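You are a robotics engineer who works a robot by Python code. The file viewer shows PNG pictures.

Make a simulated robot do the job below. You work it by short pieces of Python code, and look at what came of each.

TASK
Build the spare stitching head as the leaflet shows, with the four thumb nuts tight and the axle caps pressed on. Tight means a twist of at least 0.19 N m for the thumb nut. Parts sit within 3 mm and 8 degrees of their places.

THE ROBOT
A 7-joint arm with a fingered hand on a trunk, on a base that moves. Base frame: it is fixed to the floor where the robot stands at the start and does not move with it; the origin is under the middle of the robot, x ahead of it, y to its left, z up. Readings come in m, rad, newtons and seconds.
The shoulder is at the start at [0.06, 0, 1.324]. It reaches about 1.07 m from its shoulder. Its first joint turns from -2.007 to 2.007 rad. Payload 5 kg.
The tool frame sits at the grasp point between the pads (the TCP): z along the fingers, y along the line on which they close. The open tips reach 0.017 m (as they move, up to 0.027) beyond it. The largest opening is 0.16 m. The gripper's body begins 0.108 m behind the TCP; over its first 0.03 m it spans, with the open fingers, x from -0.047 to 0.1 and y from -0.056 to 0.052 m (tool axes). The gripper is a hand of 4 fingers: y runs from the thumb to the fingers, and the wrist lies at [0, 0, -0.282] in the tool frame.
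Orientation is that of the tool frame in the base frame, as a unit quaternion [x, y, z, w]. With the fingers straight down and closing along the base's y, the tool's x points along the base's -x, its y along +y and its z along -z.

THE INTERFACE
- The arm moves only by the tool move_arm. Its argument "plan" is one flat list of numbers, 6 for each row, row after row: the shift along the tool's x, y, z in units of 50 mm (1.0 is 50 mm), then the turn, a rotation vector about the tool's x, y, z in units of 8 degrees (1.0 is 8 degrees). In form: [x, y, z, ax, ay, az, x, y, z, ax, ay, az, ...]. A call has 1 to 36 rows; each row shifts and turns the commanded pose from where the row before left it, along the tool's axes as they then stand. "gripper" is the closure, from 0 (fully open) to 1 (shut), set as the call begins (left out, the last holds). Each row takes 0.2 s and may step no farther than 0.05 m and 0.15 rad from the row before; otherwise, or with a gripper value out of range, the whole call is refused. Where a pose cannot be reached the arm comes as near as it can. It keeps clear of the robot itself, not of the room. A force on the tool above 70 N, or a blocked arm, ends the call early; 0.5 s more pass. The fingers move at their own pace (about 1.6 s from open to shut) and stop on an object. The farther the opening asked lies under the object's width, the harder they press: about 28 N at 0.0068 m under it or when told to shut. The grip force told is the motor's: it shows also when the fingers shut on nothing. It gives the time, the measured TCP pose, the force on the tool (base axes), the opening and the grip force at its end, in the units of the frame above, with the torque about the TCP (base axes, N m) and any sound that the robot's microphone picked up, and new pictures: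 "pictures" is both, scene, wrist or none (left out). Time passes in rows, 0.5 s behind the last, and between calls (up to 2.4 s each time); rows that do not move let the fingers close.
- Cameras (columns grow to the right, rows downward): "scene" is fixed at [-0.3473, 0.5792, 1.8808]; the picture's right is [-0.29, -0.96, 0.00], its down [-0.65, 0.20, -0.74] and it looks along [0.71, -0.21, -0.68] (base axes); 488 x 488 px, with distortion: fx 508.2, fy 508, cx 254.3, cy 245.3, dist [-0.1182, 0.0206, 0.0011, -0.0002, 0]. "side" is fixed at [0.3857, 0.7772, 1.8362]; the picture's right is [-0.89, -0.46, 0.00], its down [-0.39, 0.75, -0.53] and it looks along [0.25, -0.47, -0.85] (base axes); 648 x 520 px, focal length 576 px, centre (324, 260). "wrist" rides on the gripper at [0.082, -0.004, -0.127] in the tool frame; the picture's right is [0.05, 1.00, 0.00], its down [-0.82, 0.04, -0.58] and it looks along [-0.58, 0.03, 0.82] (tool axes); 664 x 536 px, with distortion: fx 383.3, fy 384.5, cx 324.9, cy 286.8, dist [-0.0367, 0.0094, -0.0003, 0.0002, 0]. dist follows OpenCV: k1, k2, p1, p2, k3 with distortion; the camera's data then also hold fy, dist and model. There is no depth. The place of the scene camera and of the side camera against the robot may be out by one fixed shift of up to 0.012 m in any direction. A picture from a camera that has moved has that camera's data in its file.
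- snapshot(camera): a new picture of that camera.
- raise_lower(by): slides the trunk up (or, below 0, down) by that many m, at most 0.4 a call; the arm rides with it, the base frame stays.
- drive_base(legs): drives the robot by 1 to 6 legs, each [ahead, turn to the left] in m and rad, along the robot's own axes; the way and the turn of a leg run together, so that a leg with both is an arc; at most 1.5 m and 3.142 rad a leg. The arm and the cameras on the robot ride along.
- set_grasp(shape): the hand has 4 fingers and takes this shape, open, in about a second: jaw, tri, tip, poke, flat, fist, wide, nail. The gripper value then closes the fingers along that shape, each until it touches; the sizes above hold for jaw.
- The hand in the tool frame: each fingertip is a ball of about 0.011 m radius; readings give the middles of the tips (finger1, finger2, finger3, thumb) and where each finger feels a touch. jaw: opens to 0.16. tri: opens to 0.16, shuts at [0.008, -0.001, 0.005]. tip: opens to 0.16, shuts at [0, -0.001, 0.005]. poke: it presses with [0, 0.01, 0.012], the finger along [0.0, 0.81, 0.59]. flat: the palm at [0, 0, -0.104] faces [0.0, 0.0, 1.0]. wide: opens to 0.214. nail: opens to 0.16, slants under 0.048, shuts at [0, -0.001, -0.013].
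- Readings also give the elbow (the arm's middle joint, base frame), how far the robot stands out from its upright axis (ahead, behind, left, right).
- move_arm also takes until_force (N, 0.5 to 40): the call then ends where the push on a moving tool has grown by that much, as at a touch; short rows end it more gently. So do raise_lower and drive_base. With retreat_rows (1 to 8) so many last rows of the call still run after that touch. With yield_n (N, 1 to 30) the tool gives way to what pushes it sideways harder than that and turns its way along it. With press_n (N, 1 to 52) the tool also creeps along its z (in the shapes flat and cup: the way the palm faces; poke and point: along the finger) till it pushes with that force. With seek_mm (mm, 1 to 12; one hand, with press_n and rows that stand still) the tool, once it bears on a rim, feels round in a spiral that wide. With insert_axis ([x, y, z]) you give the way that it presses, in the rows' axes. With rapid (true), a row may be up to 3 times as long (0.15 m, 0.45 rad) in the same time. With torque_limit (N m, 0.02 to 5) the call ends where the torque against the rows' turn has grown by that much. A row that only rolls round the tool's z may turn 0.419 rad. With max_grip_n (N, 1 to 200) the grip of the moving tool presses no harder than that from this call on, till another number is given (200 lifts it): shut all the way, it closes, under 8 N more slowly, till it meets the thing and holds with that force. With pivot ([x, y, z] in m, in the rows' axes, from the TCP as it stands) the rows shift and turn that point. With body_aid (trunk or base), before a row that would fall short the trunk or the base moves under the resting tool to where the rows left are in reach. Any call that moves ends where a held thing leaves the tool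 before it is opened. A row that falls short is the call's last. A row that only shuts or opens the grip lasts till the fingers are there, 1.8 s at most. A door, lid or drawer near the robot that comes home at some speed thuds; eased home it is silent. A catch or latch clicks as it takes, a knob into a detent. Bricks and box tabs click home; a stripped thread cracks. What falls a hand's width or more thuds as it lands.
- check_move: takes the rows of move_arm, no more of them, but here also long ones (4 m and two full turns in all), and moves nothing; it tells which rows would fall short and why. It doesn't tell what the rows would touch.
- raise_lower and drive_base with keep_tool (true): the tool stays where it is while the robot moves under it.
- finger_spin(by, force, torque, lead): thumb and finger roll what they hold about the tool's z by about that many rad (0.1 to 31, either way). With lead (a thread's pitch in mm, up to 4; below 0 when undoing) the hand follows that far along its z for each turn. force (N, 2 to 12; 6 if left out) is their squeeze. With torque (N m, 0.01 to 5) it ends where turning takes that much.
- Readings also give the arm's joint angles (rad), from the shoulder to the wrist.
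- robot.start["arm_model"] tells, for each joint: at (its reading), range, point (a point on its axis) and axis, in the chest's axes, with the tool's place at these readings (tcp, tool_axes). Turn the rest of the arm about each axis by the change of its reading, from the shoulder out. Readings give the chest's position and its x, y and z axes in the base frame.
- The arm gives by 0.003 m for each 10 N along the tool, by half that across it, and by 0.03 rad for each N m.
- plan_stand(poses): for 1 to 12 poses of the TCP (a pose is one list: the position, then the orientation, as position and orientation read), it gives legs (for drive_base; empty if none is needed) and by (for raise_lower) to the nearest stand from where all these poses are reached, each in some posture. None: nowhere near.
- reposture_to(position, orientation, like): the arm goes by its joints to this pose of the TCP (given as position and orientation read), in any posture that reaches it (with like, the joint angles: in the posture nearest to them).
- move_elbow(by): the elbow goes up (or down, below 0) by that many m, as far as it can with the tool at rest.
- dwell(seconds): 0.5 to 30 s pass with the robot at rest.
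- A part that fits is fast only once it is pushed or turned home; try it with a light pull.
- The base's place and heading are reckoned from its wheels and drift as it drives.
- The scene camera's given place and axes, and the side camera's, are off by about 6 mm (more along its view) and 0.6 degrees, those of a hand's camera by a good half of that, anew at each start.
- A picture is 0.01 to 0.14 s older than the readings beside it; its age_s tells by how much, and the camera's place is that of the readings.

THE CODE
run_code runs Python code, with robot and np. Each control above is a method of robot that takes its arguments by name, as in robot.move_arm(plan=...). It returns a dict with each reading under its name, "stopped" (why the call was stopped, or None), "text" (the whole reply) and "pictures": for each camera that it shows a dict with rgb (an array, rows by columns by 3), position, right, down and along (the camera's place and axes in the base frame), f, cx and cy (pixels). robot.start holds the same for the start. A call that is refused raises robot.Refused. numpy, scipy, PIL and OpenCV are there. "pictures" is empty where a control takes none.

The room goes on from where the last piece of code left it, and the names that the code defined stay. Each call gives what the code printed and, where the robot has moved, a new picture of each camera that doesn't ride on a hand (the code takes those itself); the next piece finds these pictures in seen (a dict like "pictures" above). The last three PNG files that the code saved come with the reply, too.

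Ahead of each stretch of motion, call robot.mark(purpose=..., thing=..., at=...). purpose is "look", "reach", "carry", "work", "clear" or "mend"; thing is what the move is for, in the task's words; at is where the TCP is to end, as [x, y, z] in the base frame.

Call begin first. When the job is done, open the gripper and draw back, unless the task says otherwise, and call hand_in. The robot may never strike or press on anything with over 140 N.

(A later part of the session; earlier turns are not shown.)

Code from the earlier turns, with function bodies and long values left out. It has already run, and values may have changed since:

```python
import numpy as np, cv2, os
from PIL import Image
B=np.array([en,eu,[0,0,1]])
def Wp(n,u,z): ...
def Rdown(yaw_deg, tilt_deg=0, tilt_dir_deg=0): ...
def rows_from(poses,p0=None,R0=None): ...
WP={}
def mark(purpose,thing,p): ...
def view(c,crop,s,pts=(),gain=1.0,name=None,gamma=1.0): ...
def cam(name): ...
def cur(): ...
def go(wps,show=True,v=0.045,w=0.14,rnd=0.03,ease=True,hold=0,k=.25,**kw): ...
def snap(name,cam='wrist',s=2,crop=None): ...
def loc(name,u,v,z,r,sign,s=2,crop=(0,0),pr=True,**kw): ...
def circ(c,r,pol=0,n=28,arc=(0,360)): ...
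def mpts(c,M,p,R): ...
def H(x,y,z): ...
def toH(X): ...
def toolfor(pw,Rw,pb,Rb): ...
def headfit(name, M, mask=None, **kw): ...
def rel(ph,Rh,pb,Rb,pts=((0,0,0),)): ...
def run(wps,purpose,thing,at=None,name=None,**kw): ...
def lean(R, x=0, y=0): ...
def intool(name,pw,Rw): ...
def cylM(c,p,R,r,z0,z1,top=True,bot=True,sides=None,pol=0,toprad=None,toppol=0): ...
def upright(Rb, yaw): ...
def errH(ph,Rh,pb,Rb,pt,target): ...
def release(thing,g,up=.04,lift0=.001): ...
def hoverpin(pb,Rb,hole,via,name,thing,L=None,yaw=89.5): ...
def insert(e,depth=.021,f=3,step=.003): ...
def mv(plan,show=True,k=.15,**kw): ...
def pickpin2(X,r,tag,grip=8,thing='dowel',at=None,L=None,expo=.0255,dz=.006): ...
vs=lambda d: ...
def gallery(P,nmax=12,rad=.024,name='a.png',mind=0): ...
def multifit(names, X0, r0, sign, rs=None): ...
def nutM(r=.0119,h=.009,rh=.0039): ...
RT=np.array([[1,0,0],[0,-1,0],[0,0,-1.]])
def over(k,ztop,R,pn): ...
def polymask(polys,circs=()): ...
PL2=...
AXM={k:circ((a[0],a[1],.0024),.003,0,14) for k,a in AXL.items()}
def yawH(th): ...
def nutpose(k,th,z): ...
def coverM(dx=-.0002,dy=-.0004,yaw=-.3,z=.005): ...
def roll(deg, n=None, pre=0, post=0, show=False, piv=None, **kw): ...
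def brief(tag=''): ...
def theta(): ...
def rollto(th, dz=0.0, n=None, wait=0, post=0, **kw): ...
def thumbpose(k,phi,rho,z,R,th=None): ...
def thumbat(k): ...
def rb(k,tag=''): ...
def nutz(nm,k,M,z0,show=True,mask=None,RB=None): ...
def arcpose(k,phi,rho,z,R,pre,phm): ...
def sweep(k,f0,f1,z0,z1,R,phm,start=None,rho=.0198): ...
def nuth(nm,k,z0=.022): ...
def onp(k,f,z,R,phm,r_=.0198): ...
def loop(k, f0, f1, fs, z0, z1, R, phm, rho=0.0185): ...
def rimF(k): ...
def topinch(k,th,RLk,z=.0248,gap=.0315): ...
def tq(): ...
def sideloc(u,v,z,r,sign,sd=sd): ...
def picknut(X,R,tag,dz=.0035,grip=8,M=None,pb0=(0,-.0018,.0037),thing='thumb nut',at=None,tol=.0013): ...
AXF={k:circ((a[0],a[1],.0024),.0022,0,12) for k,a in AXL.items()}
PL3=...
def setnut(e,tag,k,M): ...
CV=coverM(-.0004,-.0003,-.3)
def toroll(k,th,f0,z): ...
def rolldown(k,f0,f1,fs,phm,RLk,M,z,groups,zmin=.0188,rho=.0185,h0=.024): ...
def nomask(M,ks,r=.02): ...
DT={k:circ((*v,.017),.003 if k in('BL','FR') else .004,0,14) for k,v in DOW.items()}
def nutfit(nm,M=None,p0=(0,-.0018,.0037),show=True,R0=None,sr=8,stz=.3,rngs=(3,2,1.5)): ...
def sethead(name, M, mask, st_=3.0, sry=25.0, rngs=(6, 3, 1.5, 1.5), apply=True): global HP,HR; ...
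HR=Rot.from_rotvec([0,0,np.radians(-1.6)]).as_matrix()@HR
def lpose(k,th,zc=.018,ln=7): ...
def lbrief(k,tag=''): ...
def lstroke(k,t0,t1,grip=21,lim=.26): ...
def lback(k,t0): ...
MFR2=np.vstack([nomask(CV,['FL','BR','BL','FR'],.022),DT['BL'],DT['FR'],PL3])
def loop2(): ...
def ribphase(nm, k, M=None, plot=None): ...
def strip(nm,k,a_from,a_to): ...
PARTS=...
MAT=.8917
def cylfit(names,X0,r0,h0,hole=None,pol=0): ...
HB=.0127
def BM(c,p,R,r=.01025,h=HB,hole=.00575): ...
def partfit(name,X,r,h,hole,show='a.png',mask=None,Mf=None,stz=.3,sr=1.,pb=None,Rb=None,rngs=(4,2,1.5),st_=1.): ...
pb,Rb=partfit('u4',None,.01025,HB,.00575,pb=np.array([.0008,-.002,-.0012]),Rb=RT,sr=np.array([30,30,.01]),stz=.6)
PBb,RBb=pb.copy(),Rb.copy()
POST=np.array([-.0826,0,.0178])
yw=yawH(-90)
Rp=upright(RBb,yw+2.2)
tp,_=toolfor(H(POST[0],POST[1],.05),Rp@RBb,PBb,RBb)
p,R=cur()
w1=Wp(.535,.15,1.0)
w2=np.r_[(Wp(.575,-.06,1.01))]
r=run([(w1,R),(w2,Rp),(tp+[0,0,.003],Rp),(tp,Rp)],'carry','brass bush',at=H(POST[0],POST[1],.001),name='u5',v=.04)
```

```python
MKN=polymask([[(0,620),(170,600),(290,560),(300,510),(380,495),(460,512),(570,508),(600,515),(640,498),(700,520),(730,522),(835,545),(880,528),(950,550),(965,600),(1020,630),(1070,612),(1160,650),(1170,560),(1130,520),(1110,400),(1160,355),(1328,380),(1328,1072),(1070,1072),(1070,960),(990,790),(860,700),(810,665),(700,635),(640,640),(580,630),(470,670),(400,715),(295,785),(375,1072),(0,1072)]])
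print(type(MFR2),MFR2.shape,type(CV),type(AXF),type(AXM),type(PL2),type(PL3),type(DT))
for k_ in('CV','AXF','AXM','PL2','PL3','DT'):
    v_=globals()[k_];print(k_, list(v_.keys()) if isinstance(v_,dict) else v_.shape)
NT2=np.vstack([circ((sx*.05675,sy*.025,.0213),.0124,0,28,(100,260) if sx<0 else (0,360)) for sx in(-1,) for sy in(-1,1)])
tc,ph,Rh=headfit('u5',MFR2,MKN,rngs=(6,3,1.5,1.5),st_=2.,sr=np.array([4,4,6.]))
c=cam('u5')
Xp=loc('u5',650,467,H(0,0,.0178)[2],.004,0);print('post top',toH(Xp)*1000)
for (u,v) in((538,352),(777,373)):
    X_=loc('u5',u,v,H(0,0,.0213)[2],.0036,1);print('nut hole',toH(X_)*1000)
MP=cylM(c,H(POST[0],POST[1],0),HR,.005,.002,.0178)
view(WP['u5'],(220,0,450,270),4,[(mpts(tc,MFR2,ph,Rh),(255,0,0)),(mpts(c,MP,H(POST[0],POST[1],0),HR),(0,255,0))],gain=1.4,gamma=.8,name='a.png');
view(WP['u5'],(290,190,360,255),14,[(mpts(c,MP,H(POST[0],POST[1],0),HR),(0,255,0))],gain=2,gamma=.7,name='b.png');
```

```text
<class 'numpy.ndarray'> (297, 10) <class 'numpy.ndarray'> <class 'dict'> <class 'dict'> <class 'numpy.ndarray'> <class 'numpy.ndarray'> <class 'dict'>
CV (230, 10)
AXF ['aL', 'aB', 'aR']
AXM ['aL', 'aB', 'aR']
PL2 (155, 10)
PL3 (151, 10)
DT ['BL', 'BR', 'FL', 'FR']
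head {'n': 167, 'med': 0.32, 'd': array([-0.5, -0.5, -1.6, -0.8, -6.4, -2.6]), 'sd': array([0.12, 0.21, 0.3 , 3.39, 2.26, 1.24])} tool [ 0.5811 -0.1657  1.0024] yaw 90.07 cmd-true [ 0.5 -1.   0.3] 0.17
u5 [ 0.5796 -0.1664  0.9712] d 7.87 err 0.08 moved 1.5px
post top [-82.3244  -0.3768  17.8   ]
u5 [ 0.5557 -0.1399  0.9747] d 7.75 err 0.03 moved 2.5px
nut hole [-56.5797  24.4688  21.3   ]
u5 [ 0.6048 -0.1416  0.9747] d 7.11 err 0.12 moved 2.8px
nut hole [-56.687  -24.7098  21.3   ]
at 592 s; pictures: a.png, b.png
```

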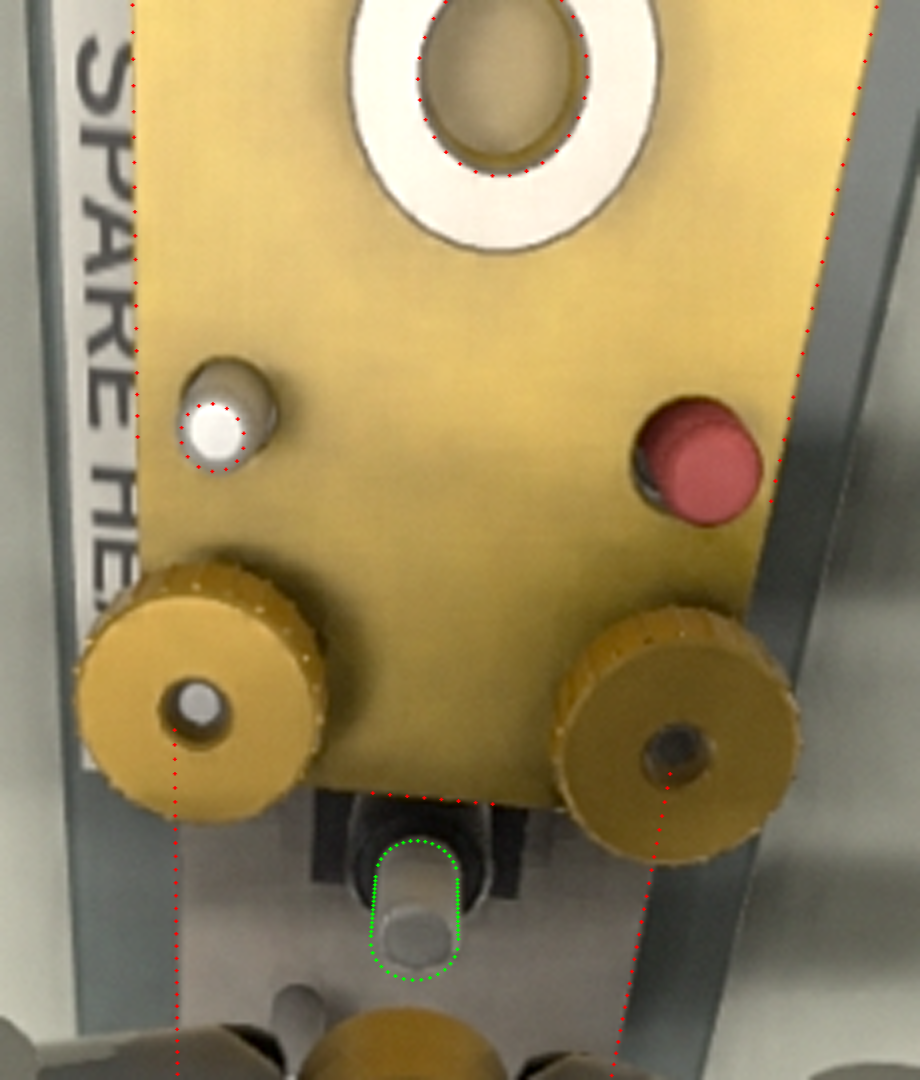

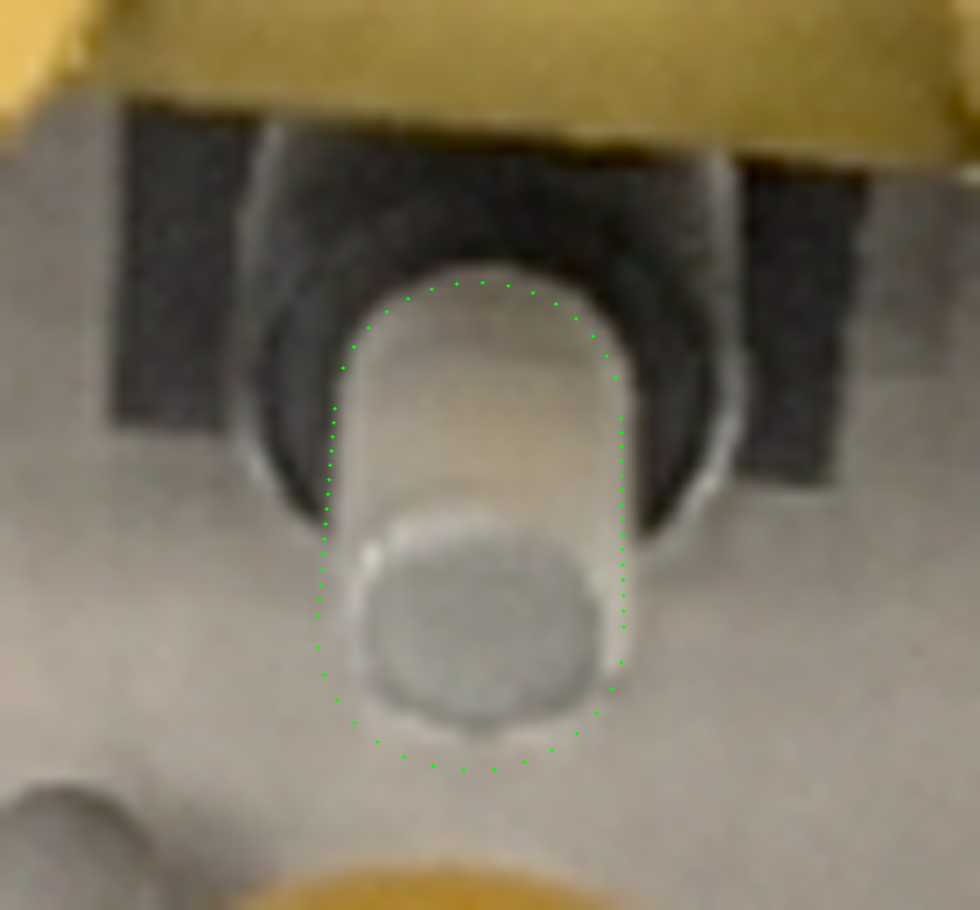

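```python
def nuttops(which):
    return np.vstack([np.vstack([circ((sx*.05675,sy*.025,.0213),.0036,1,16),circ((sx*.05675,sy*.025,.0213),.0124,0,24,(110,250))]) for sx,sy in which])
keep=~(((MFR2[:,2]<-.015)&(MFR2[:,0]>-.092)&(MFR2[:,0]<0)))
MR=np.vstack([MFR2[keep],nuttops([(-1,1),(-1,-1)]),circ((-.0004,-.0003,.0208),.0123,-1,30,(100,260))])
tc,ph,Rh=headfit('u5',MR,MKN,rngs=(6,3,1.5,1.5),st_=2.,sr=np.array([4,4,6.]))
Xp=loc('u5',650,467,H(0,0,.0178)[2],.004,0);print('post top',toH(Xp)*1000)
for (u,v) in((538,352),(777,373)):
    X_=loc('u5',u,v,H(0,0,.0213)[2],.0036,1);print('nut hole',toH(X_)*1000)
mk=polymask([],[(555,580,45),(735,580,48)])
pb,Rb=partfit('u5',None,.01025,HB,.00575,pb=PBb,Rb=RBb,sr=np.array([30,30,.01]),stz=.4,mask=mk)
rel(ph,Rh,pb,Rb)
view(WP['u5'],(220,0,450,360),3,[(mpts(tc,MR,ph,Rh),(255,0,0))],gain=1.4,gamma=.8,name='b.png');
```

```text
head {'n': 265, 'med': 0.32, 'd': array([-0.6, -0.4, -0.8, -1.5, -2.9, -3.3]), 'sd': array([0.08, 0.15, 0.23, 2.71, 1.91, 1.16])} tool [ 0.581  -0.1656  1.0032] yaw 90.03 cmd-true [ 0.6 -1.1 -0.5] 0.21
u5 [ 0.5795 -0.1669  0.9712] d 7.92 err 0.07 moved 1.5px
post top [-82.7563  -0.2911  17.8   ]
u5 [ 0.5555 -0.1401  0.9747] d 7.79 err 0.03 moved 2.5px
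nut hole [-56.8196  24.6578  21.3   ]
u5 [ 0.6048 -0.1419  0.9747] d 7.15 err 0.12 moved 2.8px
nut hole [-56.9508 -24.7546  21.3   ]
u5 base in tool [ 0.09 -2.39 -0.93] axis [-3.2 -0.9] 0.12 64
in head: rot [ 0.02 -1.5   1.89] [array([-81.37,   0.68,  50.81])]
at 592 s; pictures: a.png, b.png
```

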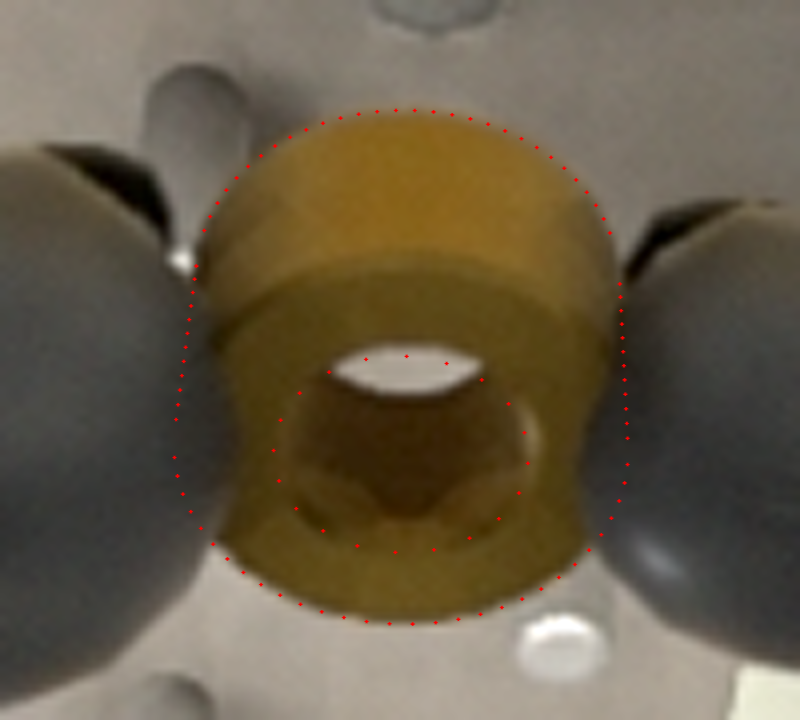

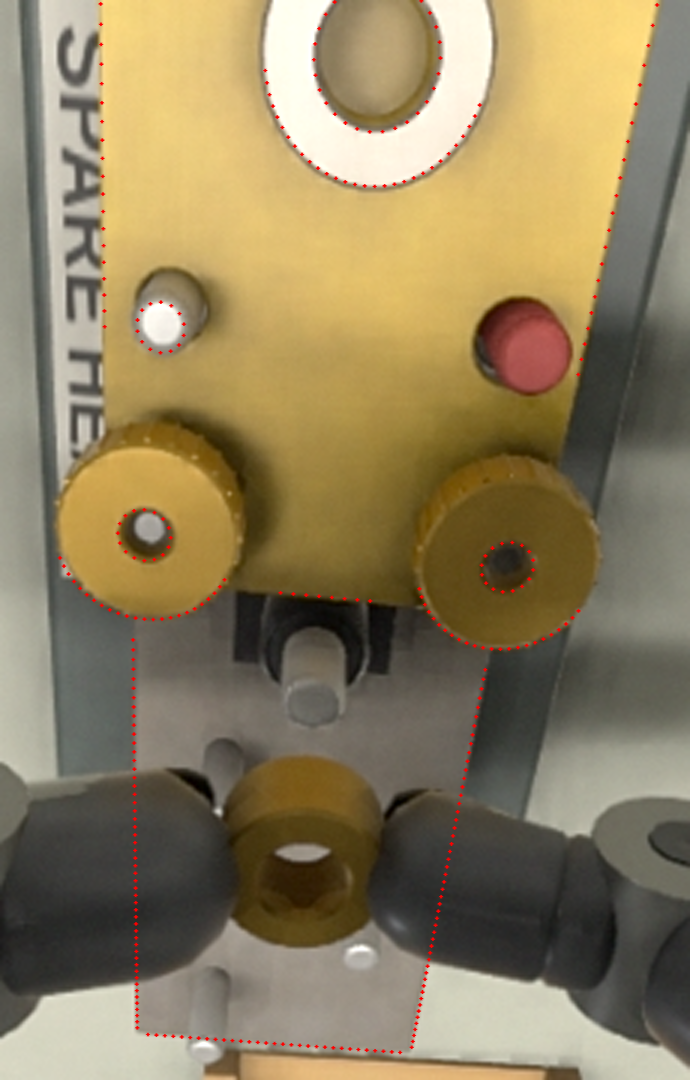

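```python
def BM2(c,p,R,r=.0103,h=.0124,hole=.0058):
    o=R.T@(np.array(c['position'])-p);a=np.degrees(np.arctan2(o[1],o[0]))
    return np.vstack([cylM(c,p,R,r,0,h,sides=(.001,.004))[:], circ((0,0,h),hole,0,10,(a-35,a+35)),circ((0,0,0),hole,0,10,(a+180-30,a+180+30))])
ims=[]
for nm,p0 in(('u2',(0,-.0024,.009)),('u3',(.0009,-.0032,-.0013)),('u4',PBb),('u5',PBb)):
    pb,Rb=partfit(nm,None,.0103,.0124,.0058,pb=np.array(p0),Rb=RT,sr=np.array([60,60,.01]),stz=.3,mask=mk if nm>'u3' else None,Mf=BM2,show='t.png')
    ims.append(np.array(Image.open('t.png'))[::2,::2])
Image.fromarray(np.hstack(ims)).save('a.png')
```

```text
u2 base in tool [-0.09 -2.47  8.96] axis [-1.5  0.1] 0.16 86
u3 base in tool [ 0.75 -3.13 -1.27] axis [-1.9  0.3] 0.18 86
u4 base in tool [-0.18 -2.55 -1.1 ] axis [-1.1  0.9] 0.11 68
u5 base in tool [-0.12 -2.54 -1.08] axis [-1.2  1.1] 0.11 68
at 592 s; pictures: t.png, a.png
```

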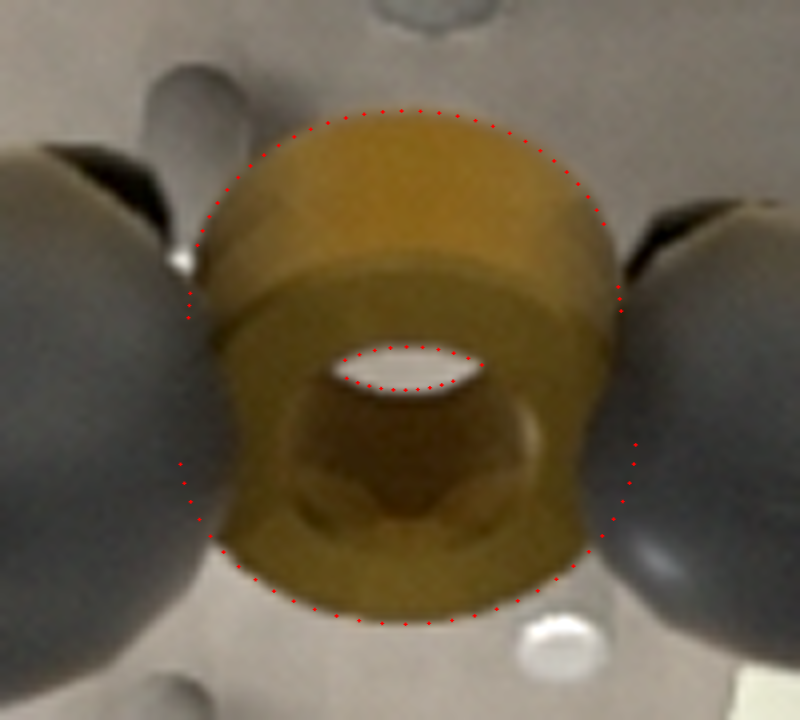

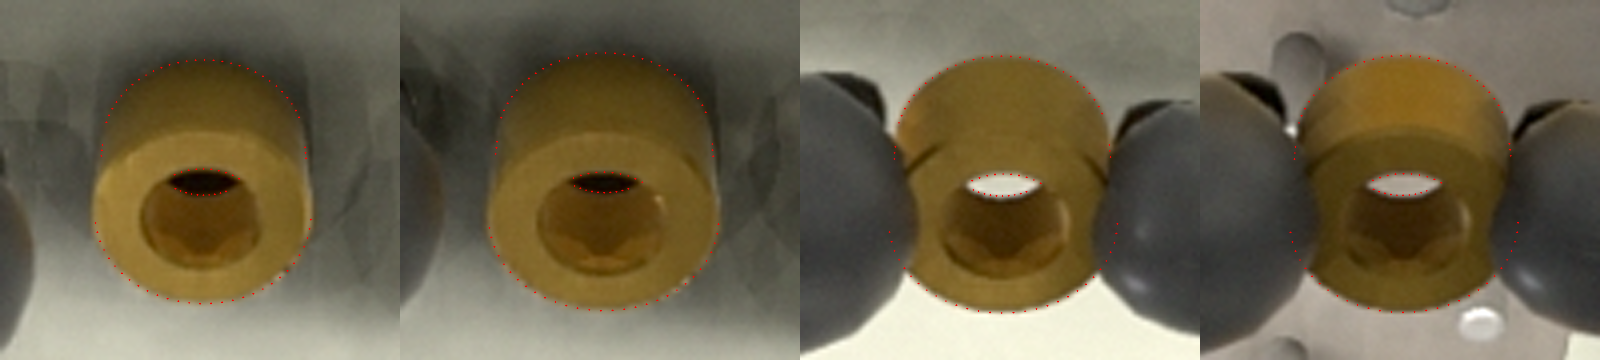

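```python
PBb=np.array([-.0002,-.0025,-.0011]);POST=np.array([-.0827,-.0003,.0178])
Rp=Rdown(yw+2.4)
tp,_=toolfor(H(POST[0],POST[1],.021),Rp@RT,PBb,RT)
off=Wp(.0005,-.0007,0)-Wp(0,0,0)
go([(tp+off+[0,0,.007],Rp)],v=.015,k=.1,show=False)
mv(rows_from([(tp+off+[0,0,z],Rp) for z in(.004,.002,.0007,0)]),until_force=3,k=.1)
snap('u6');tc,ph,Rh=headfit('u6',MR,MKN,rngs=(5,3,1.5,1.5),st_=2.,sr=np.array([4,4,6.]))
rel(ph,Rh,PBb,RT);print('err',errH(ph,Rh,PBb,RT,(0,0,0),POST)*1000)
view(WP['u6'],(220,130,450,360),4,[(mpts(tc,MR,ph,Rh),(255,0,0))],gain=1.6,gamma=.8,name='b.png');
```

```text
t 593.6 nuz [ 0.5841 -0.1668  0.9733] yaw 90.34 cmd-meas [-1.5 -0.5 -0. ] 0.16 zax [ 0.0055 -0.0014] F [ 0.4  0.7 -0.3] T [-0.03 -0.02 -0.01] gap 0.0151 grip 8.2 stopped: None
   tips [0.0001, 0.0158, -0.0112] [-0.001, -0.0218, -0.0145] q [0.595, 0.637, -0.222, 2.187, 0.293, 0.405, -1.012] {'touch': [None, [-0.0002, 0.0085, -0.0122], None, [-0.0007, -0.0122, -0.0143]]}
head {'n': 276, 'med': 0.24, 'd': array([-0.6,  0.1, -0.2,  0.1, -0.5, -1.8]), 'sd': array([0.07, 0.08, 0.17, 2.58, 1.29, 0.86])} tool [ 0.583  -0.1661  0.973 ] yaw 90.24 cmd-true [-0.3 -1.1  0.3] 0.24
in head: rot [-0.35  0.01  2.14] [array([-82.19,  -1.26,  20.72])]
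err [-0.5098  0.9647 -2.917 ]
at 594 s; pictures: scene, side, u6.png, b.png
```

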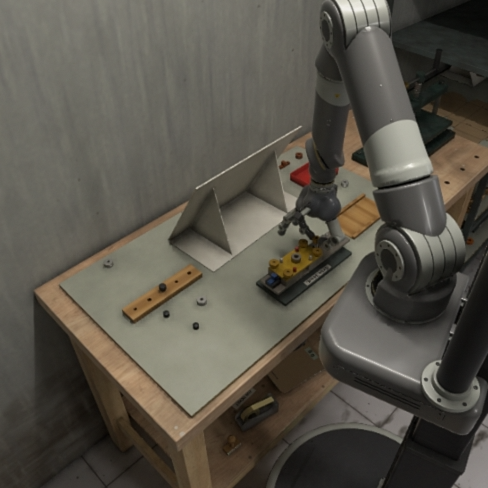

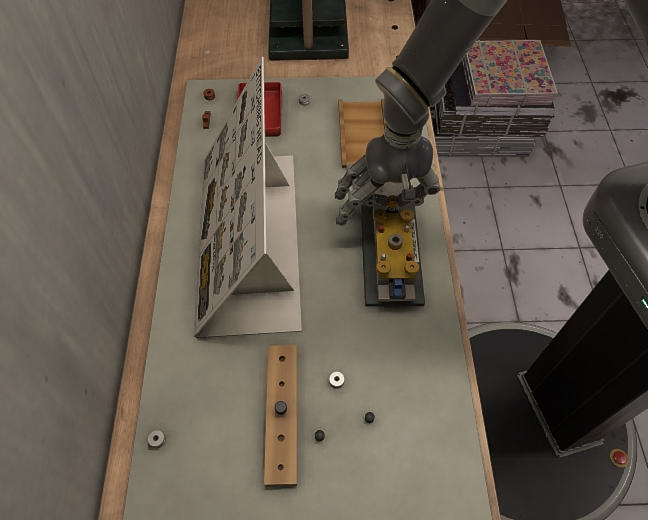

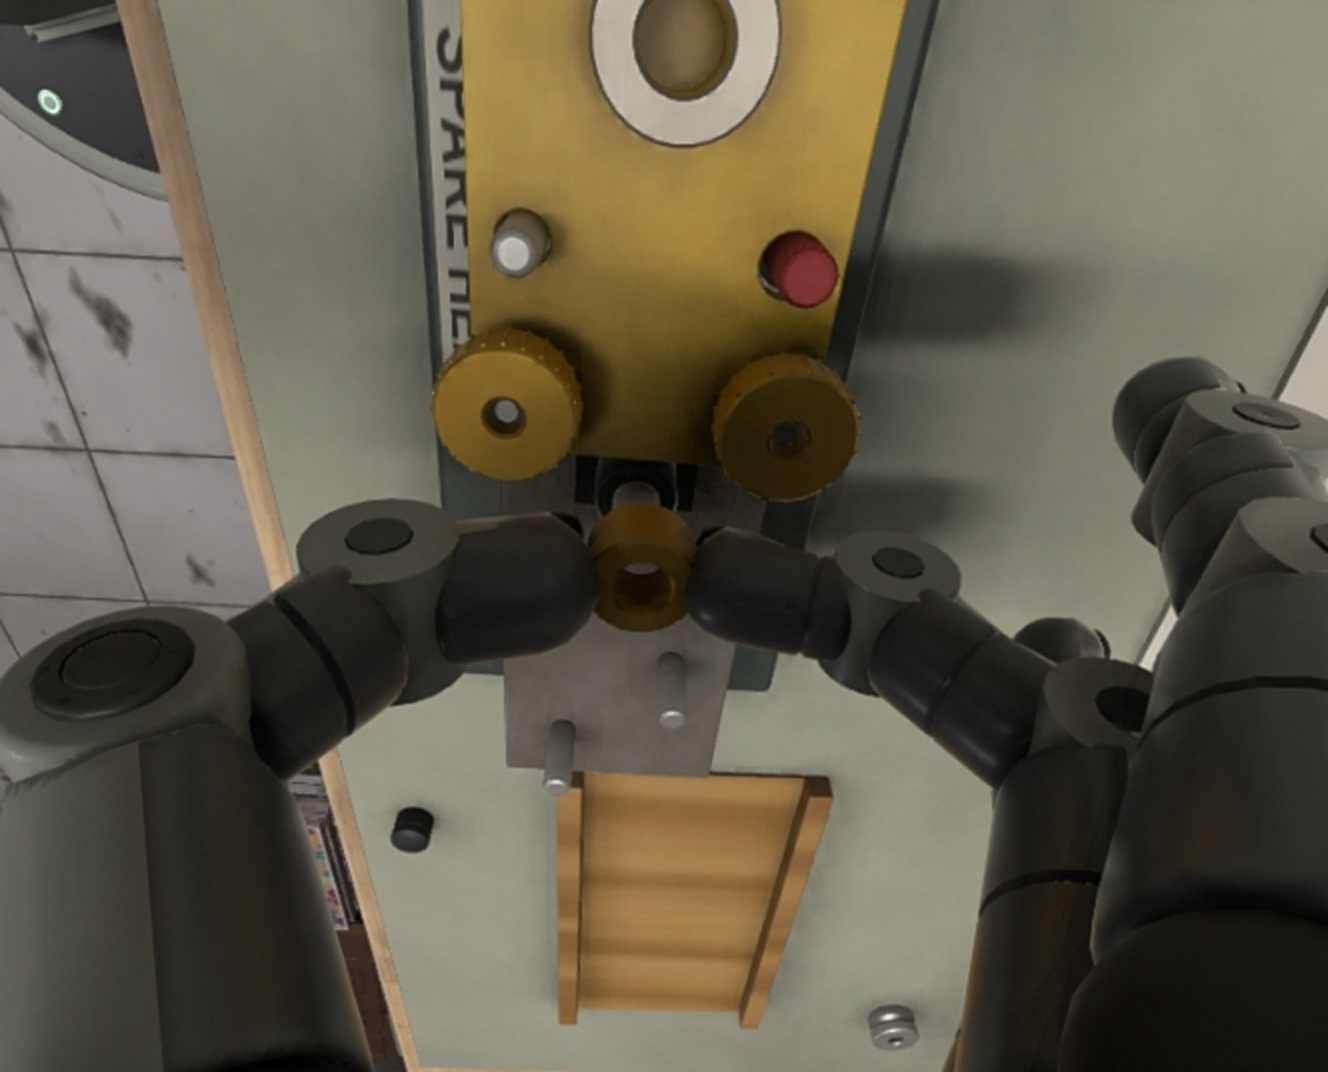

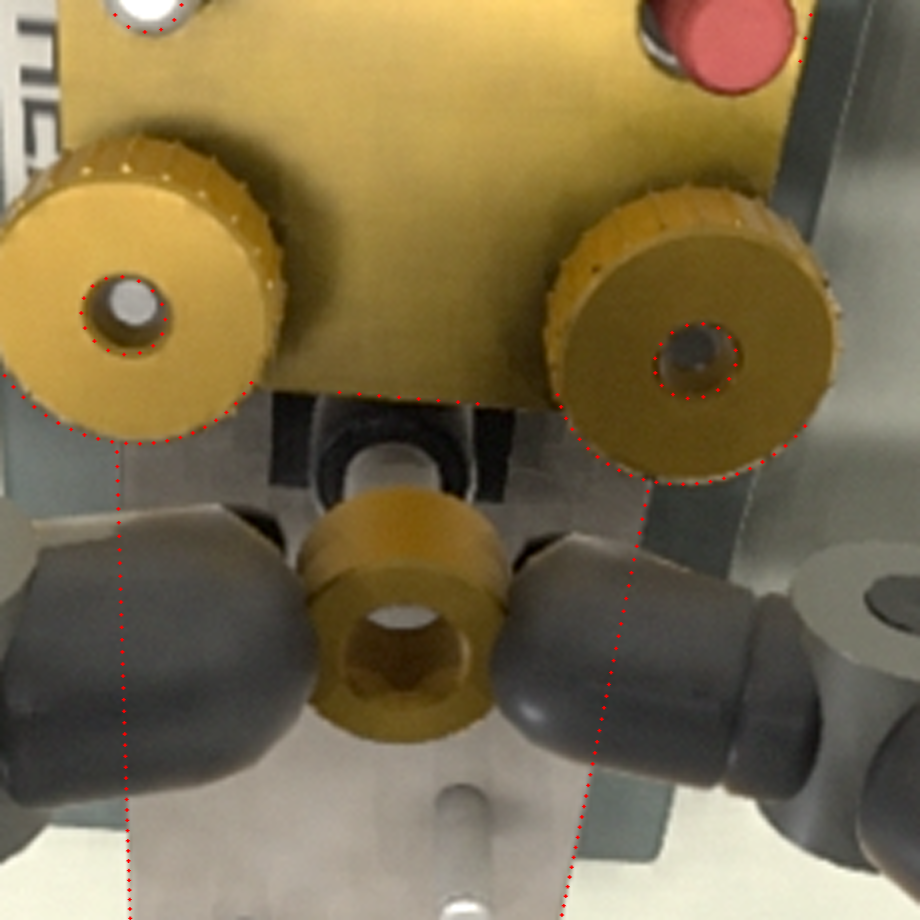

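```python
r=insert((-.0003,.0008),depth=.021,f=3)
snap('u7');tc,ph,Rh=headfit('u7',MR,MKN,rngs=(5,3,1.5,1.5),st_=2.,sr=np.array([4,4,6.]))
pb,Rb=partfit('u7',None,.0103,.0124,.0058,pb=PBb,Rb=RT,sr=np.array([30,30,.01]),stz=.3,mask=mk,Mf=lambda c,p,R:cylM(c,p,R,.0103,0,.0124,sides=(.001,.004)))
rel(ph,Rh,pb,Rb)
```

```text
t 596.4 nuz [ 0.5815 -0.1672  0.9526] yaw 90.34 cmd-meas [ 0.4 -0.3  0. ] 0.14 zax [ 0.0055 -0.0014] F [-1.1  0.4  1.4] T [ 0.02 -0.02 -0.02] gap 0.0152 grip 8.5 stopped: stopped in row 10: the force on the tool changed by as much as was asked; the commanded pose now lies on the row's line, as far along as the tool got
   tips [-0.0001, 0.0164, -0.0131] [-0.0003, -0.0224, -0.0154] q [0.627, 0.684, -0.19, 2.176, 0.319, 0.358, -1.018] {'touch': [None, [0.0, 0.0077, -0.0127], None, [-0.0004, -0.0117, -0.0134]], 'stopped in row 10': "the force on the tool changed by as much as was asked; the commanded pose now lies on the row's line, as far along as the tool got"}
head {'n': 223, 'med': 0.19, 'd': array([-0.2, -0.7,  0.6, -0. , -0.2, -2.8]), 'sd': array([0.07, 0.05, 0.15, 2.46, 1.16, 0.83])} tool [ 0.5824 -0.1671  0.9535] yaw 90.25 cmd-true [-0.5 -0.4 -0.9] 0.22
u7 base in tool [-0.26 -2.47 -1.18] axis [-0.3  0.1] 0.21 48
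in head: rot [-0.2  -0.27  2.15] [array([-83.22,  -0.69,   1.25])]
at 596 s; pictures: scene, side, u7.png, a.png
```

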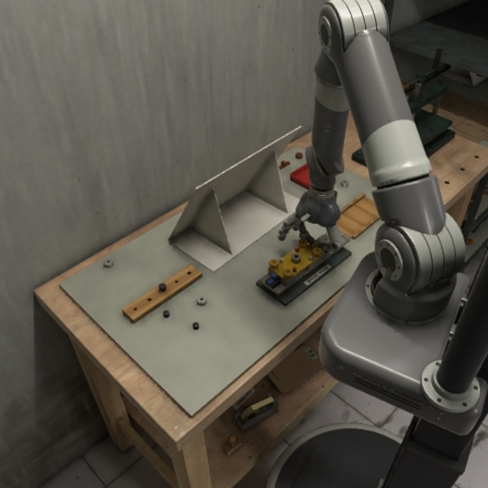

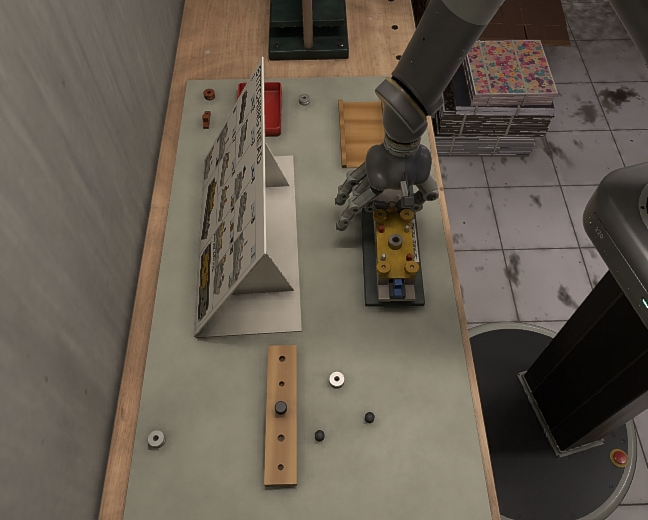

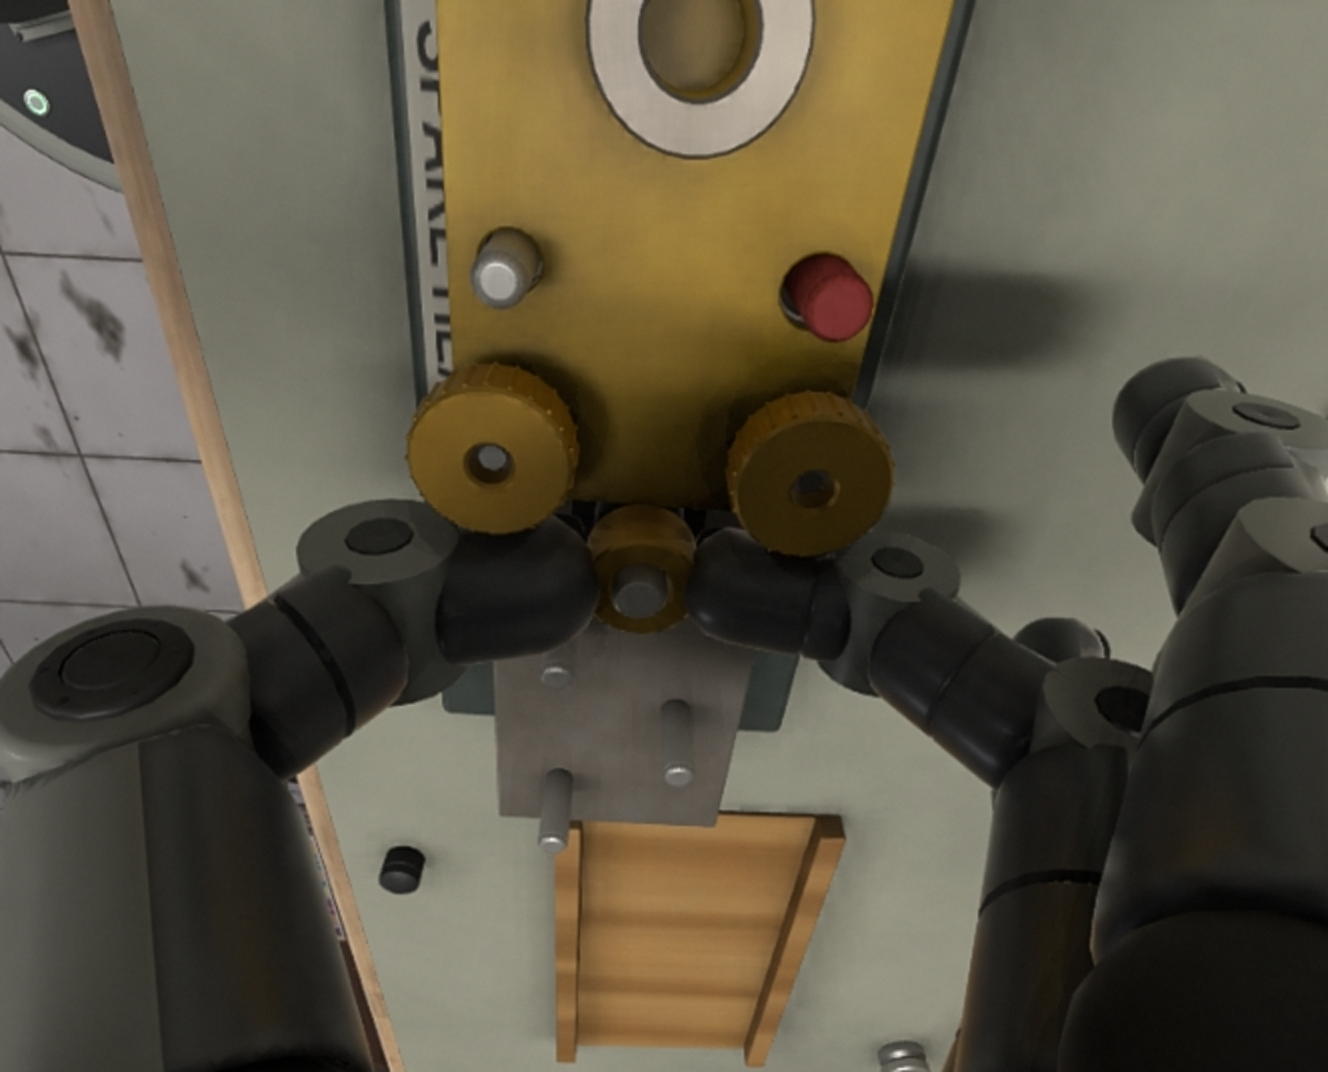

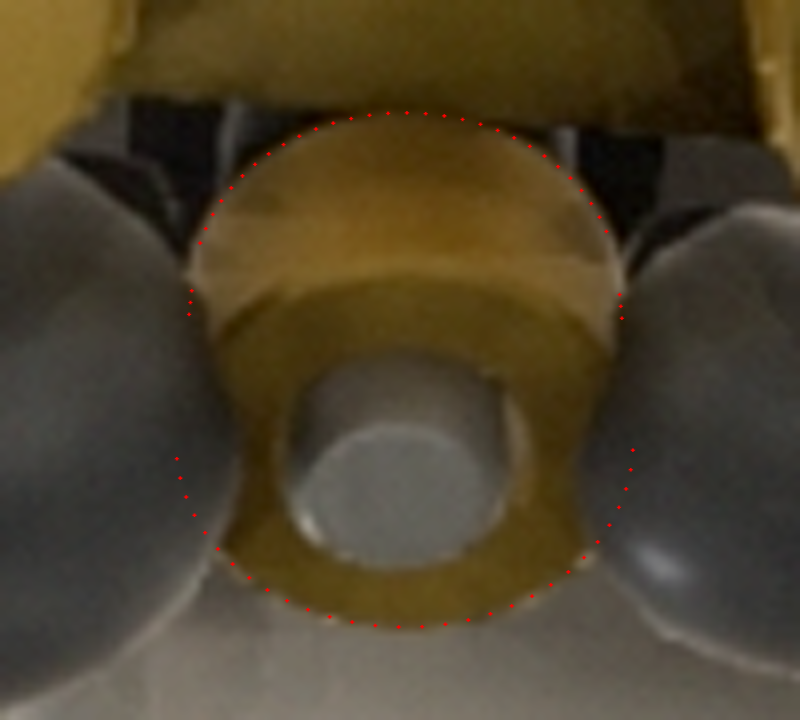

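```python
release('brass bush',1-.032/.16,up=.034,lift0=.0005)
snap('u8',s=0)
Rq=Rdown(90);Xq=PARTS['plug'].copy()
tq=Xq-Rq@[0,-.0022,0]+[0,0,.02]
p,R=cur()
r=run([(Wp(.59,-.13,1.015),Rq),(Wp(.62,.15,1.015),Rq),(tq+[0,0,.025],Rq),(tq,Rq)],'reach','black-headed plug',at=tq-[0,0,.032],name='v1',v=.042,rnd=.05)
view(WP['u8'],(220,130,450,360),4,gain=1.6,gamma=.8,name='b.png');
```

```text
t 602.5 nuz [0.7937 0.1976 0.9464] yaw 90.24 cmd-meas [-0.5  2.4  0.6] -0.24 zax [-0.0017 -0.001 ] F [-1.3  0.5 -0.2] T [0.01 0.   0.01] gap 0.0315 grip 0.2 stopped: None
   tips [0.0003, 0.0257, -0.0112] [-0.0005, -0.0293, -0.0145] q [-0.213, 0.942, -0.29, 1.607, 0.197, 0.757, -0.236]
at 602 s; pictures: scene, side, v1.png, b.png
```

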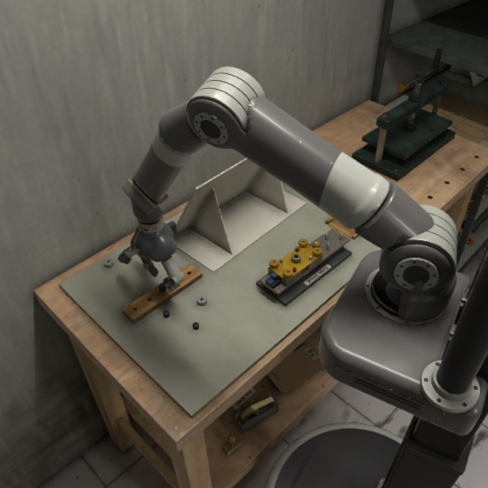

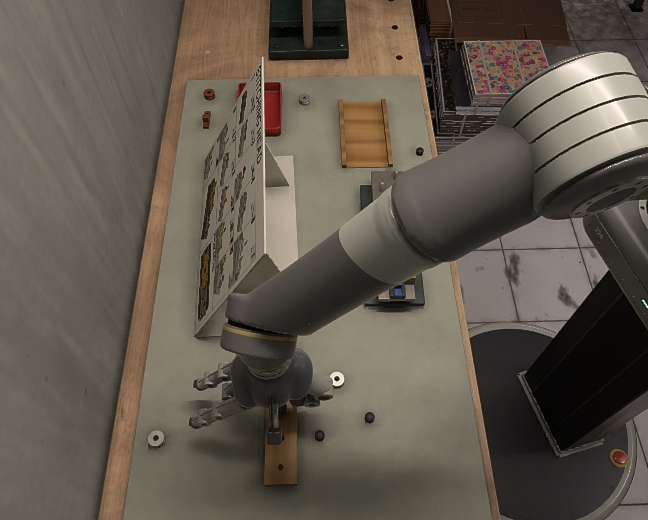

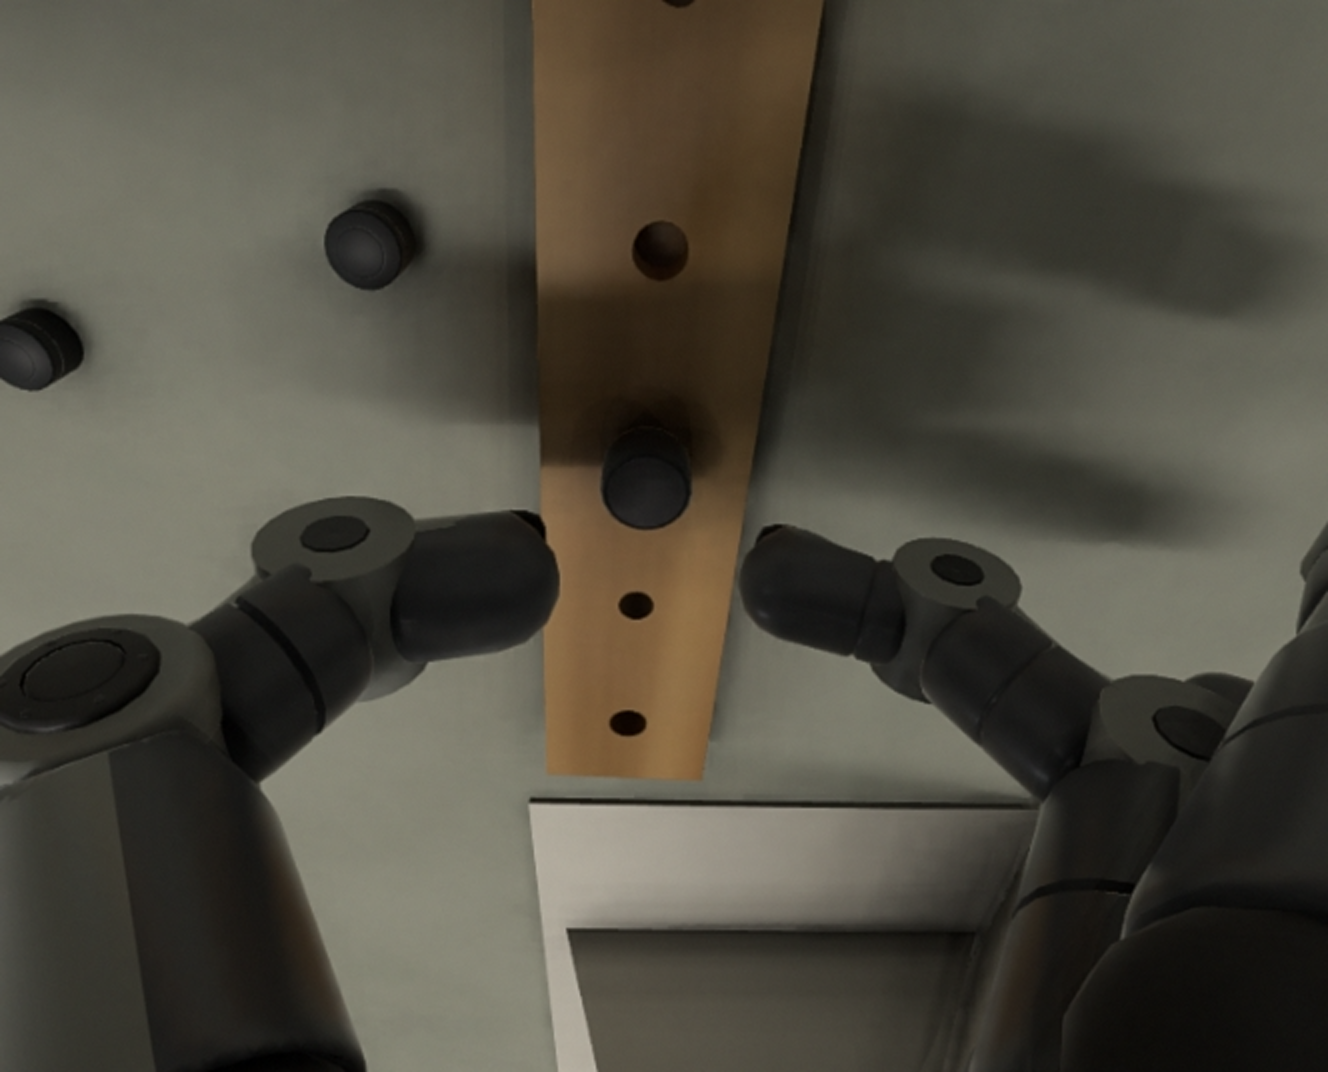

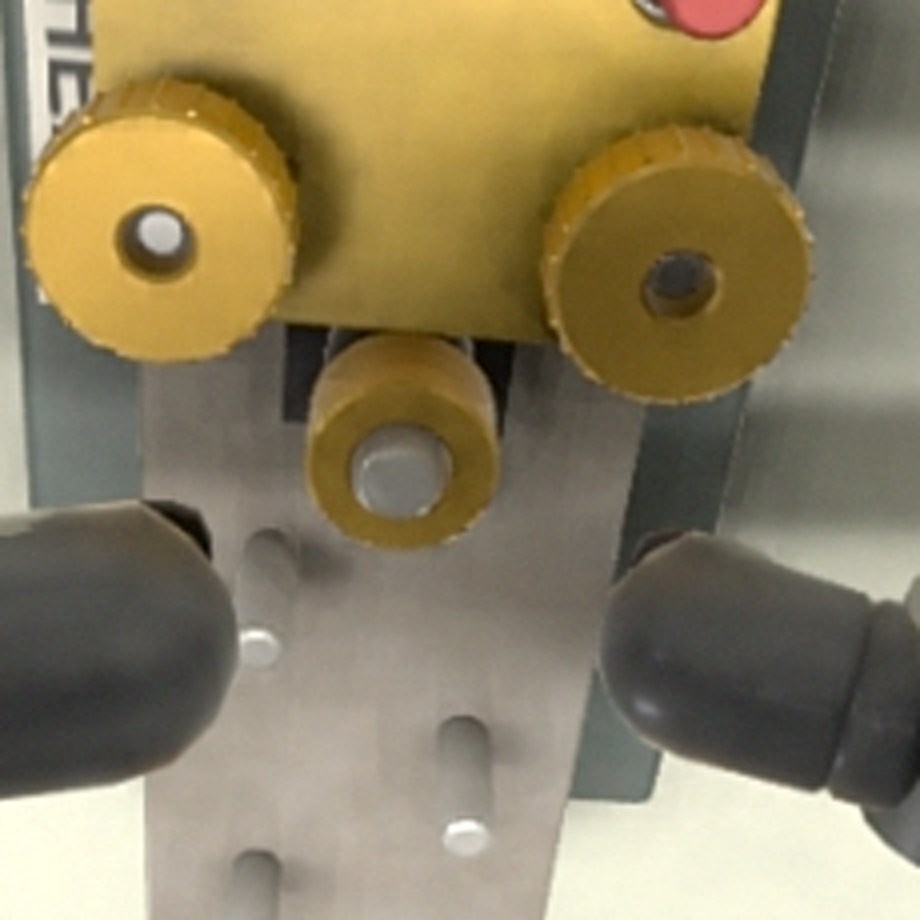

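```python
c=cam('v1')
Xq=loc('v1',647,488,.927,.0095,0)
Xc3=loc('v1',368,250,MAT+.0114,.0075,0)
print('in tool',intool('v1',Xq,B.T)[0]*1000)
M=cylM(c,Xq-[0,0,.012],np.eye(3),.0095,0,.012)
a=view(WP['v1'],(285,185,365,275),10,[(mpts(c,M,Xq-[0,0,.012],np.eye(3)),(255,0,0))],gain=3.5,gamma=.75,name='a.png')
view(WP['v1'],(150,85,220,155),12,gain=3,gamma=.75,name='b.png');
gallery({'plug':Xq+[0,0,-.003]},nmax=12,rad=.024,name='c.png',mind=30)
```

```text
v1 [0.7917 0.1996 0.927 ] d 19.05 err 0.12 moved 1.9px
v1 [0.7302 0.2402 0.9031] d 15.90 err 0.04 moved 2.7px
in tool [ 1.0423 -1.5906 19.4035]
f2a plug 0.184 45 | f1 plug 0.202 40 | e2a plug 0.207 53 | f2b plug 0.211 38 | n1d plug 0.219 60 | n1a plug 0.223 59 | e1 plug 0.226 48 | e2b plug 0.236 46 | n2h plug 0.349 64 | n4j plug 0.356 68 | l1 plug 0.388 41 | n4e plug 0.407 67 |
at 602 s; pictures: a.png, b.png, c.png
```

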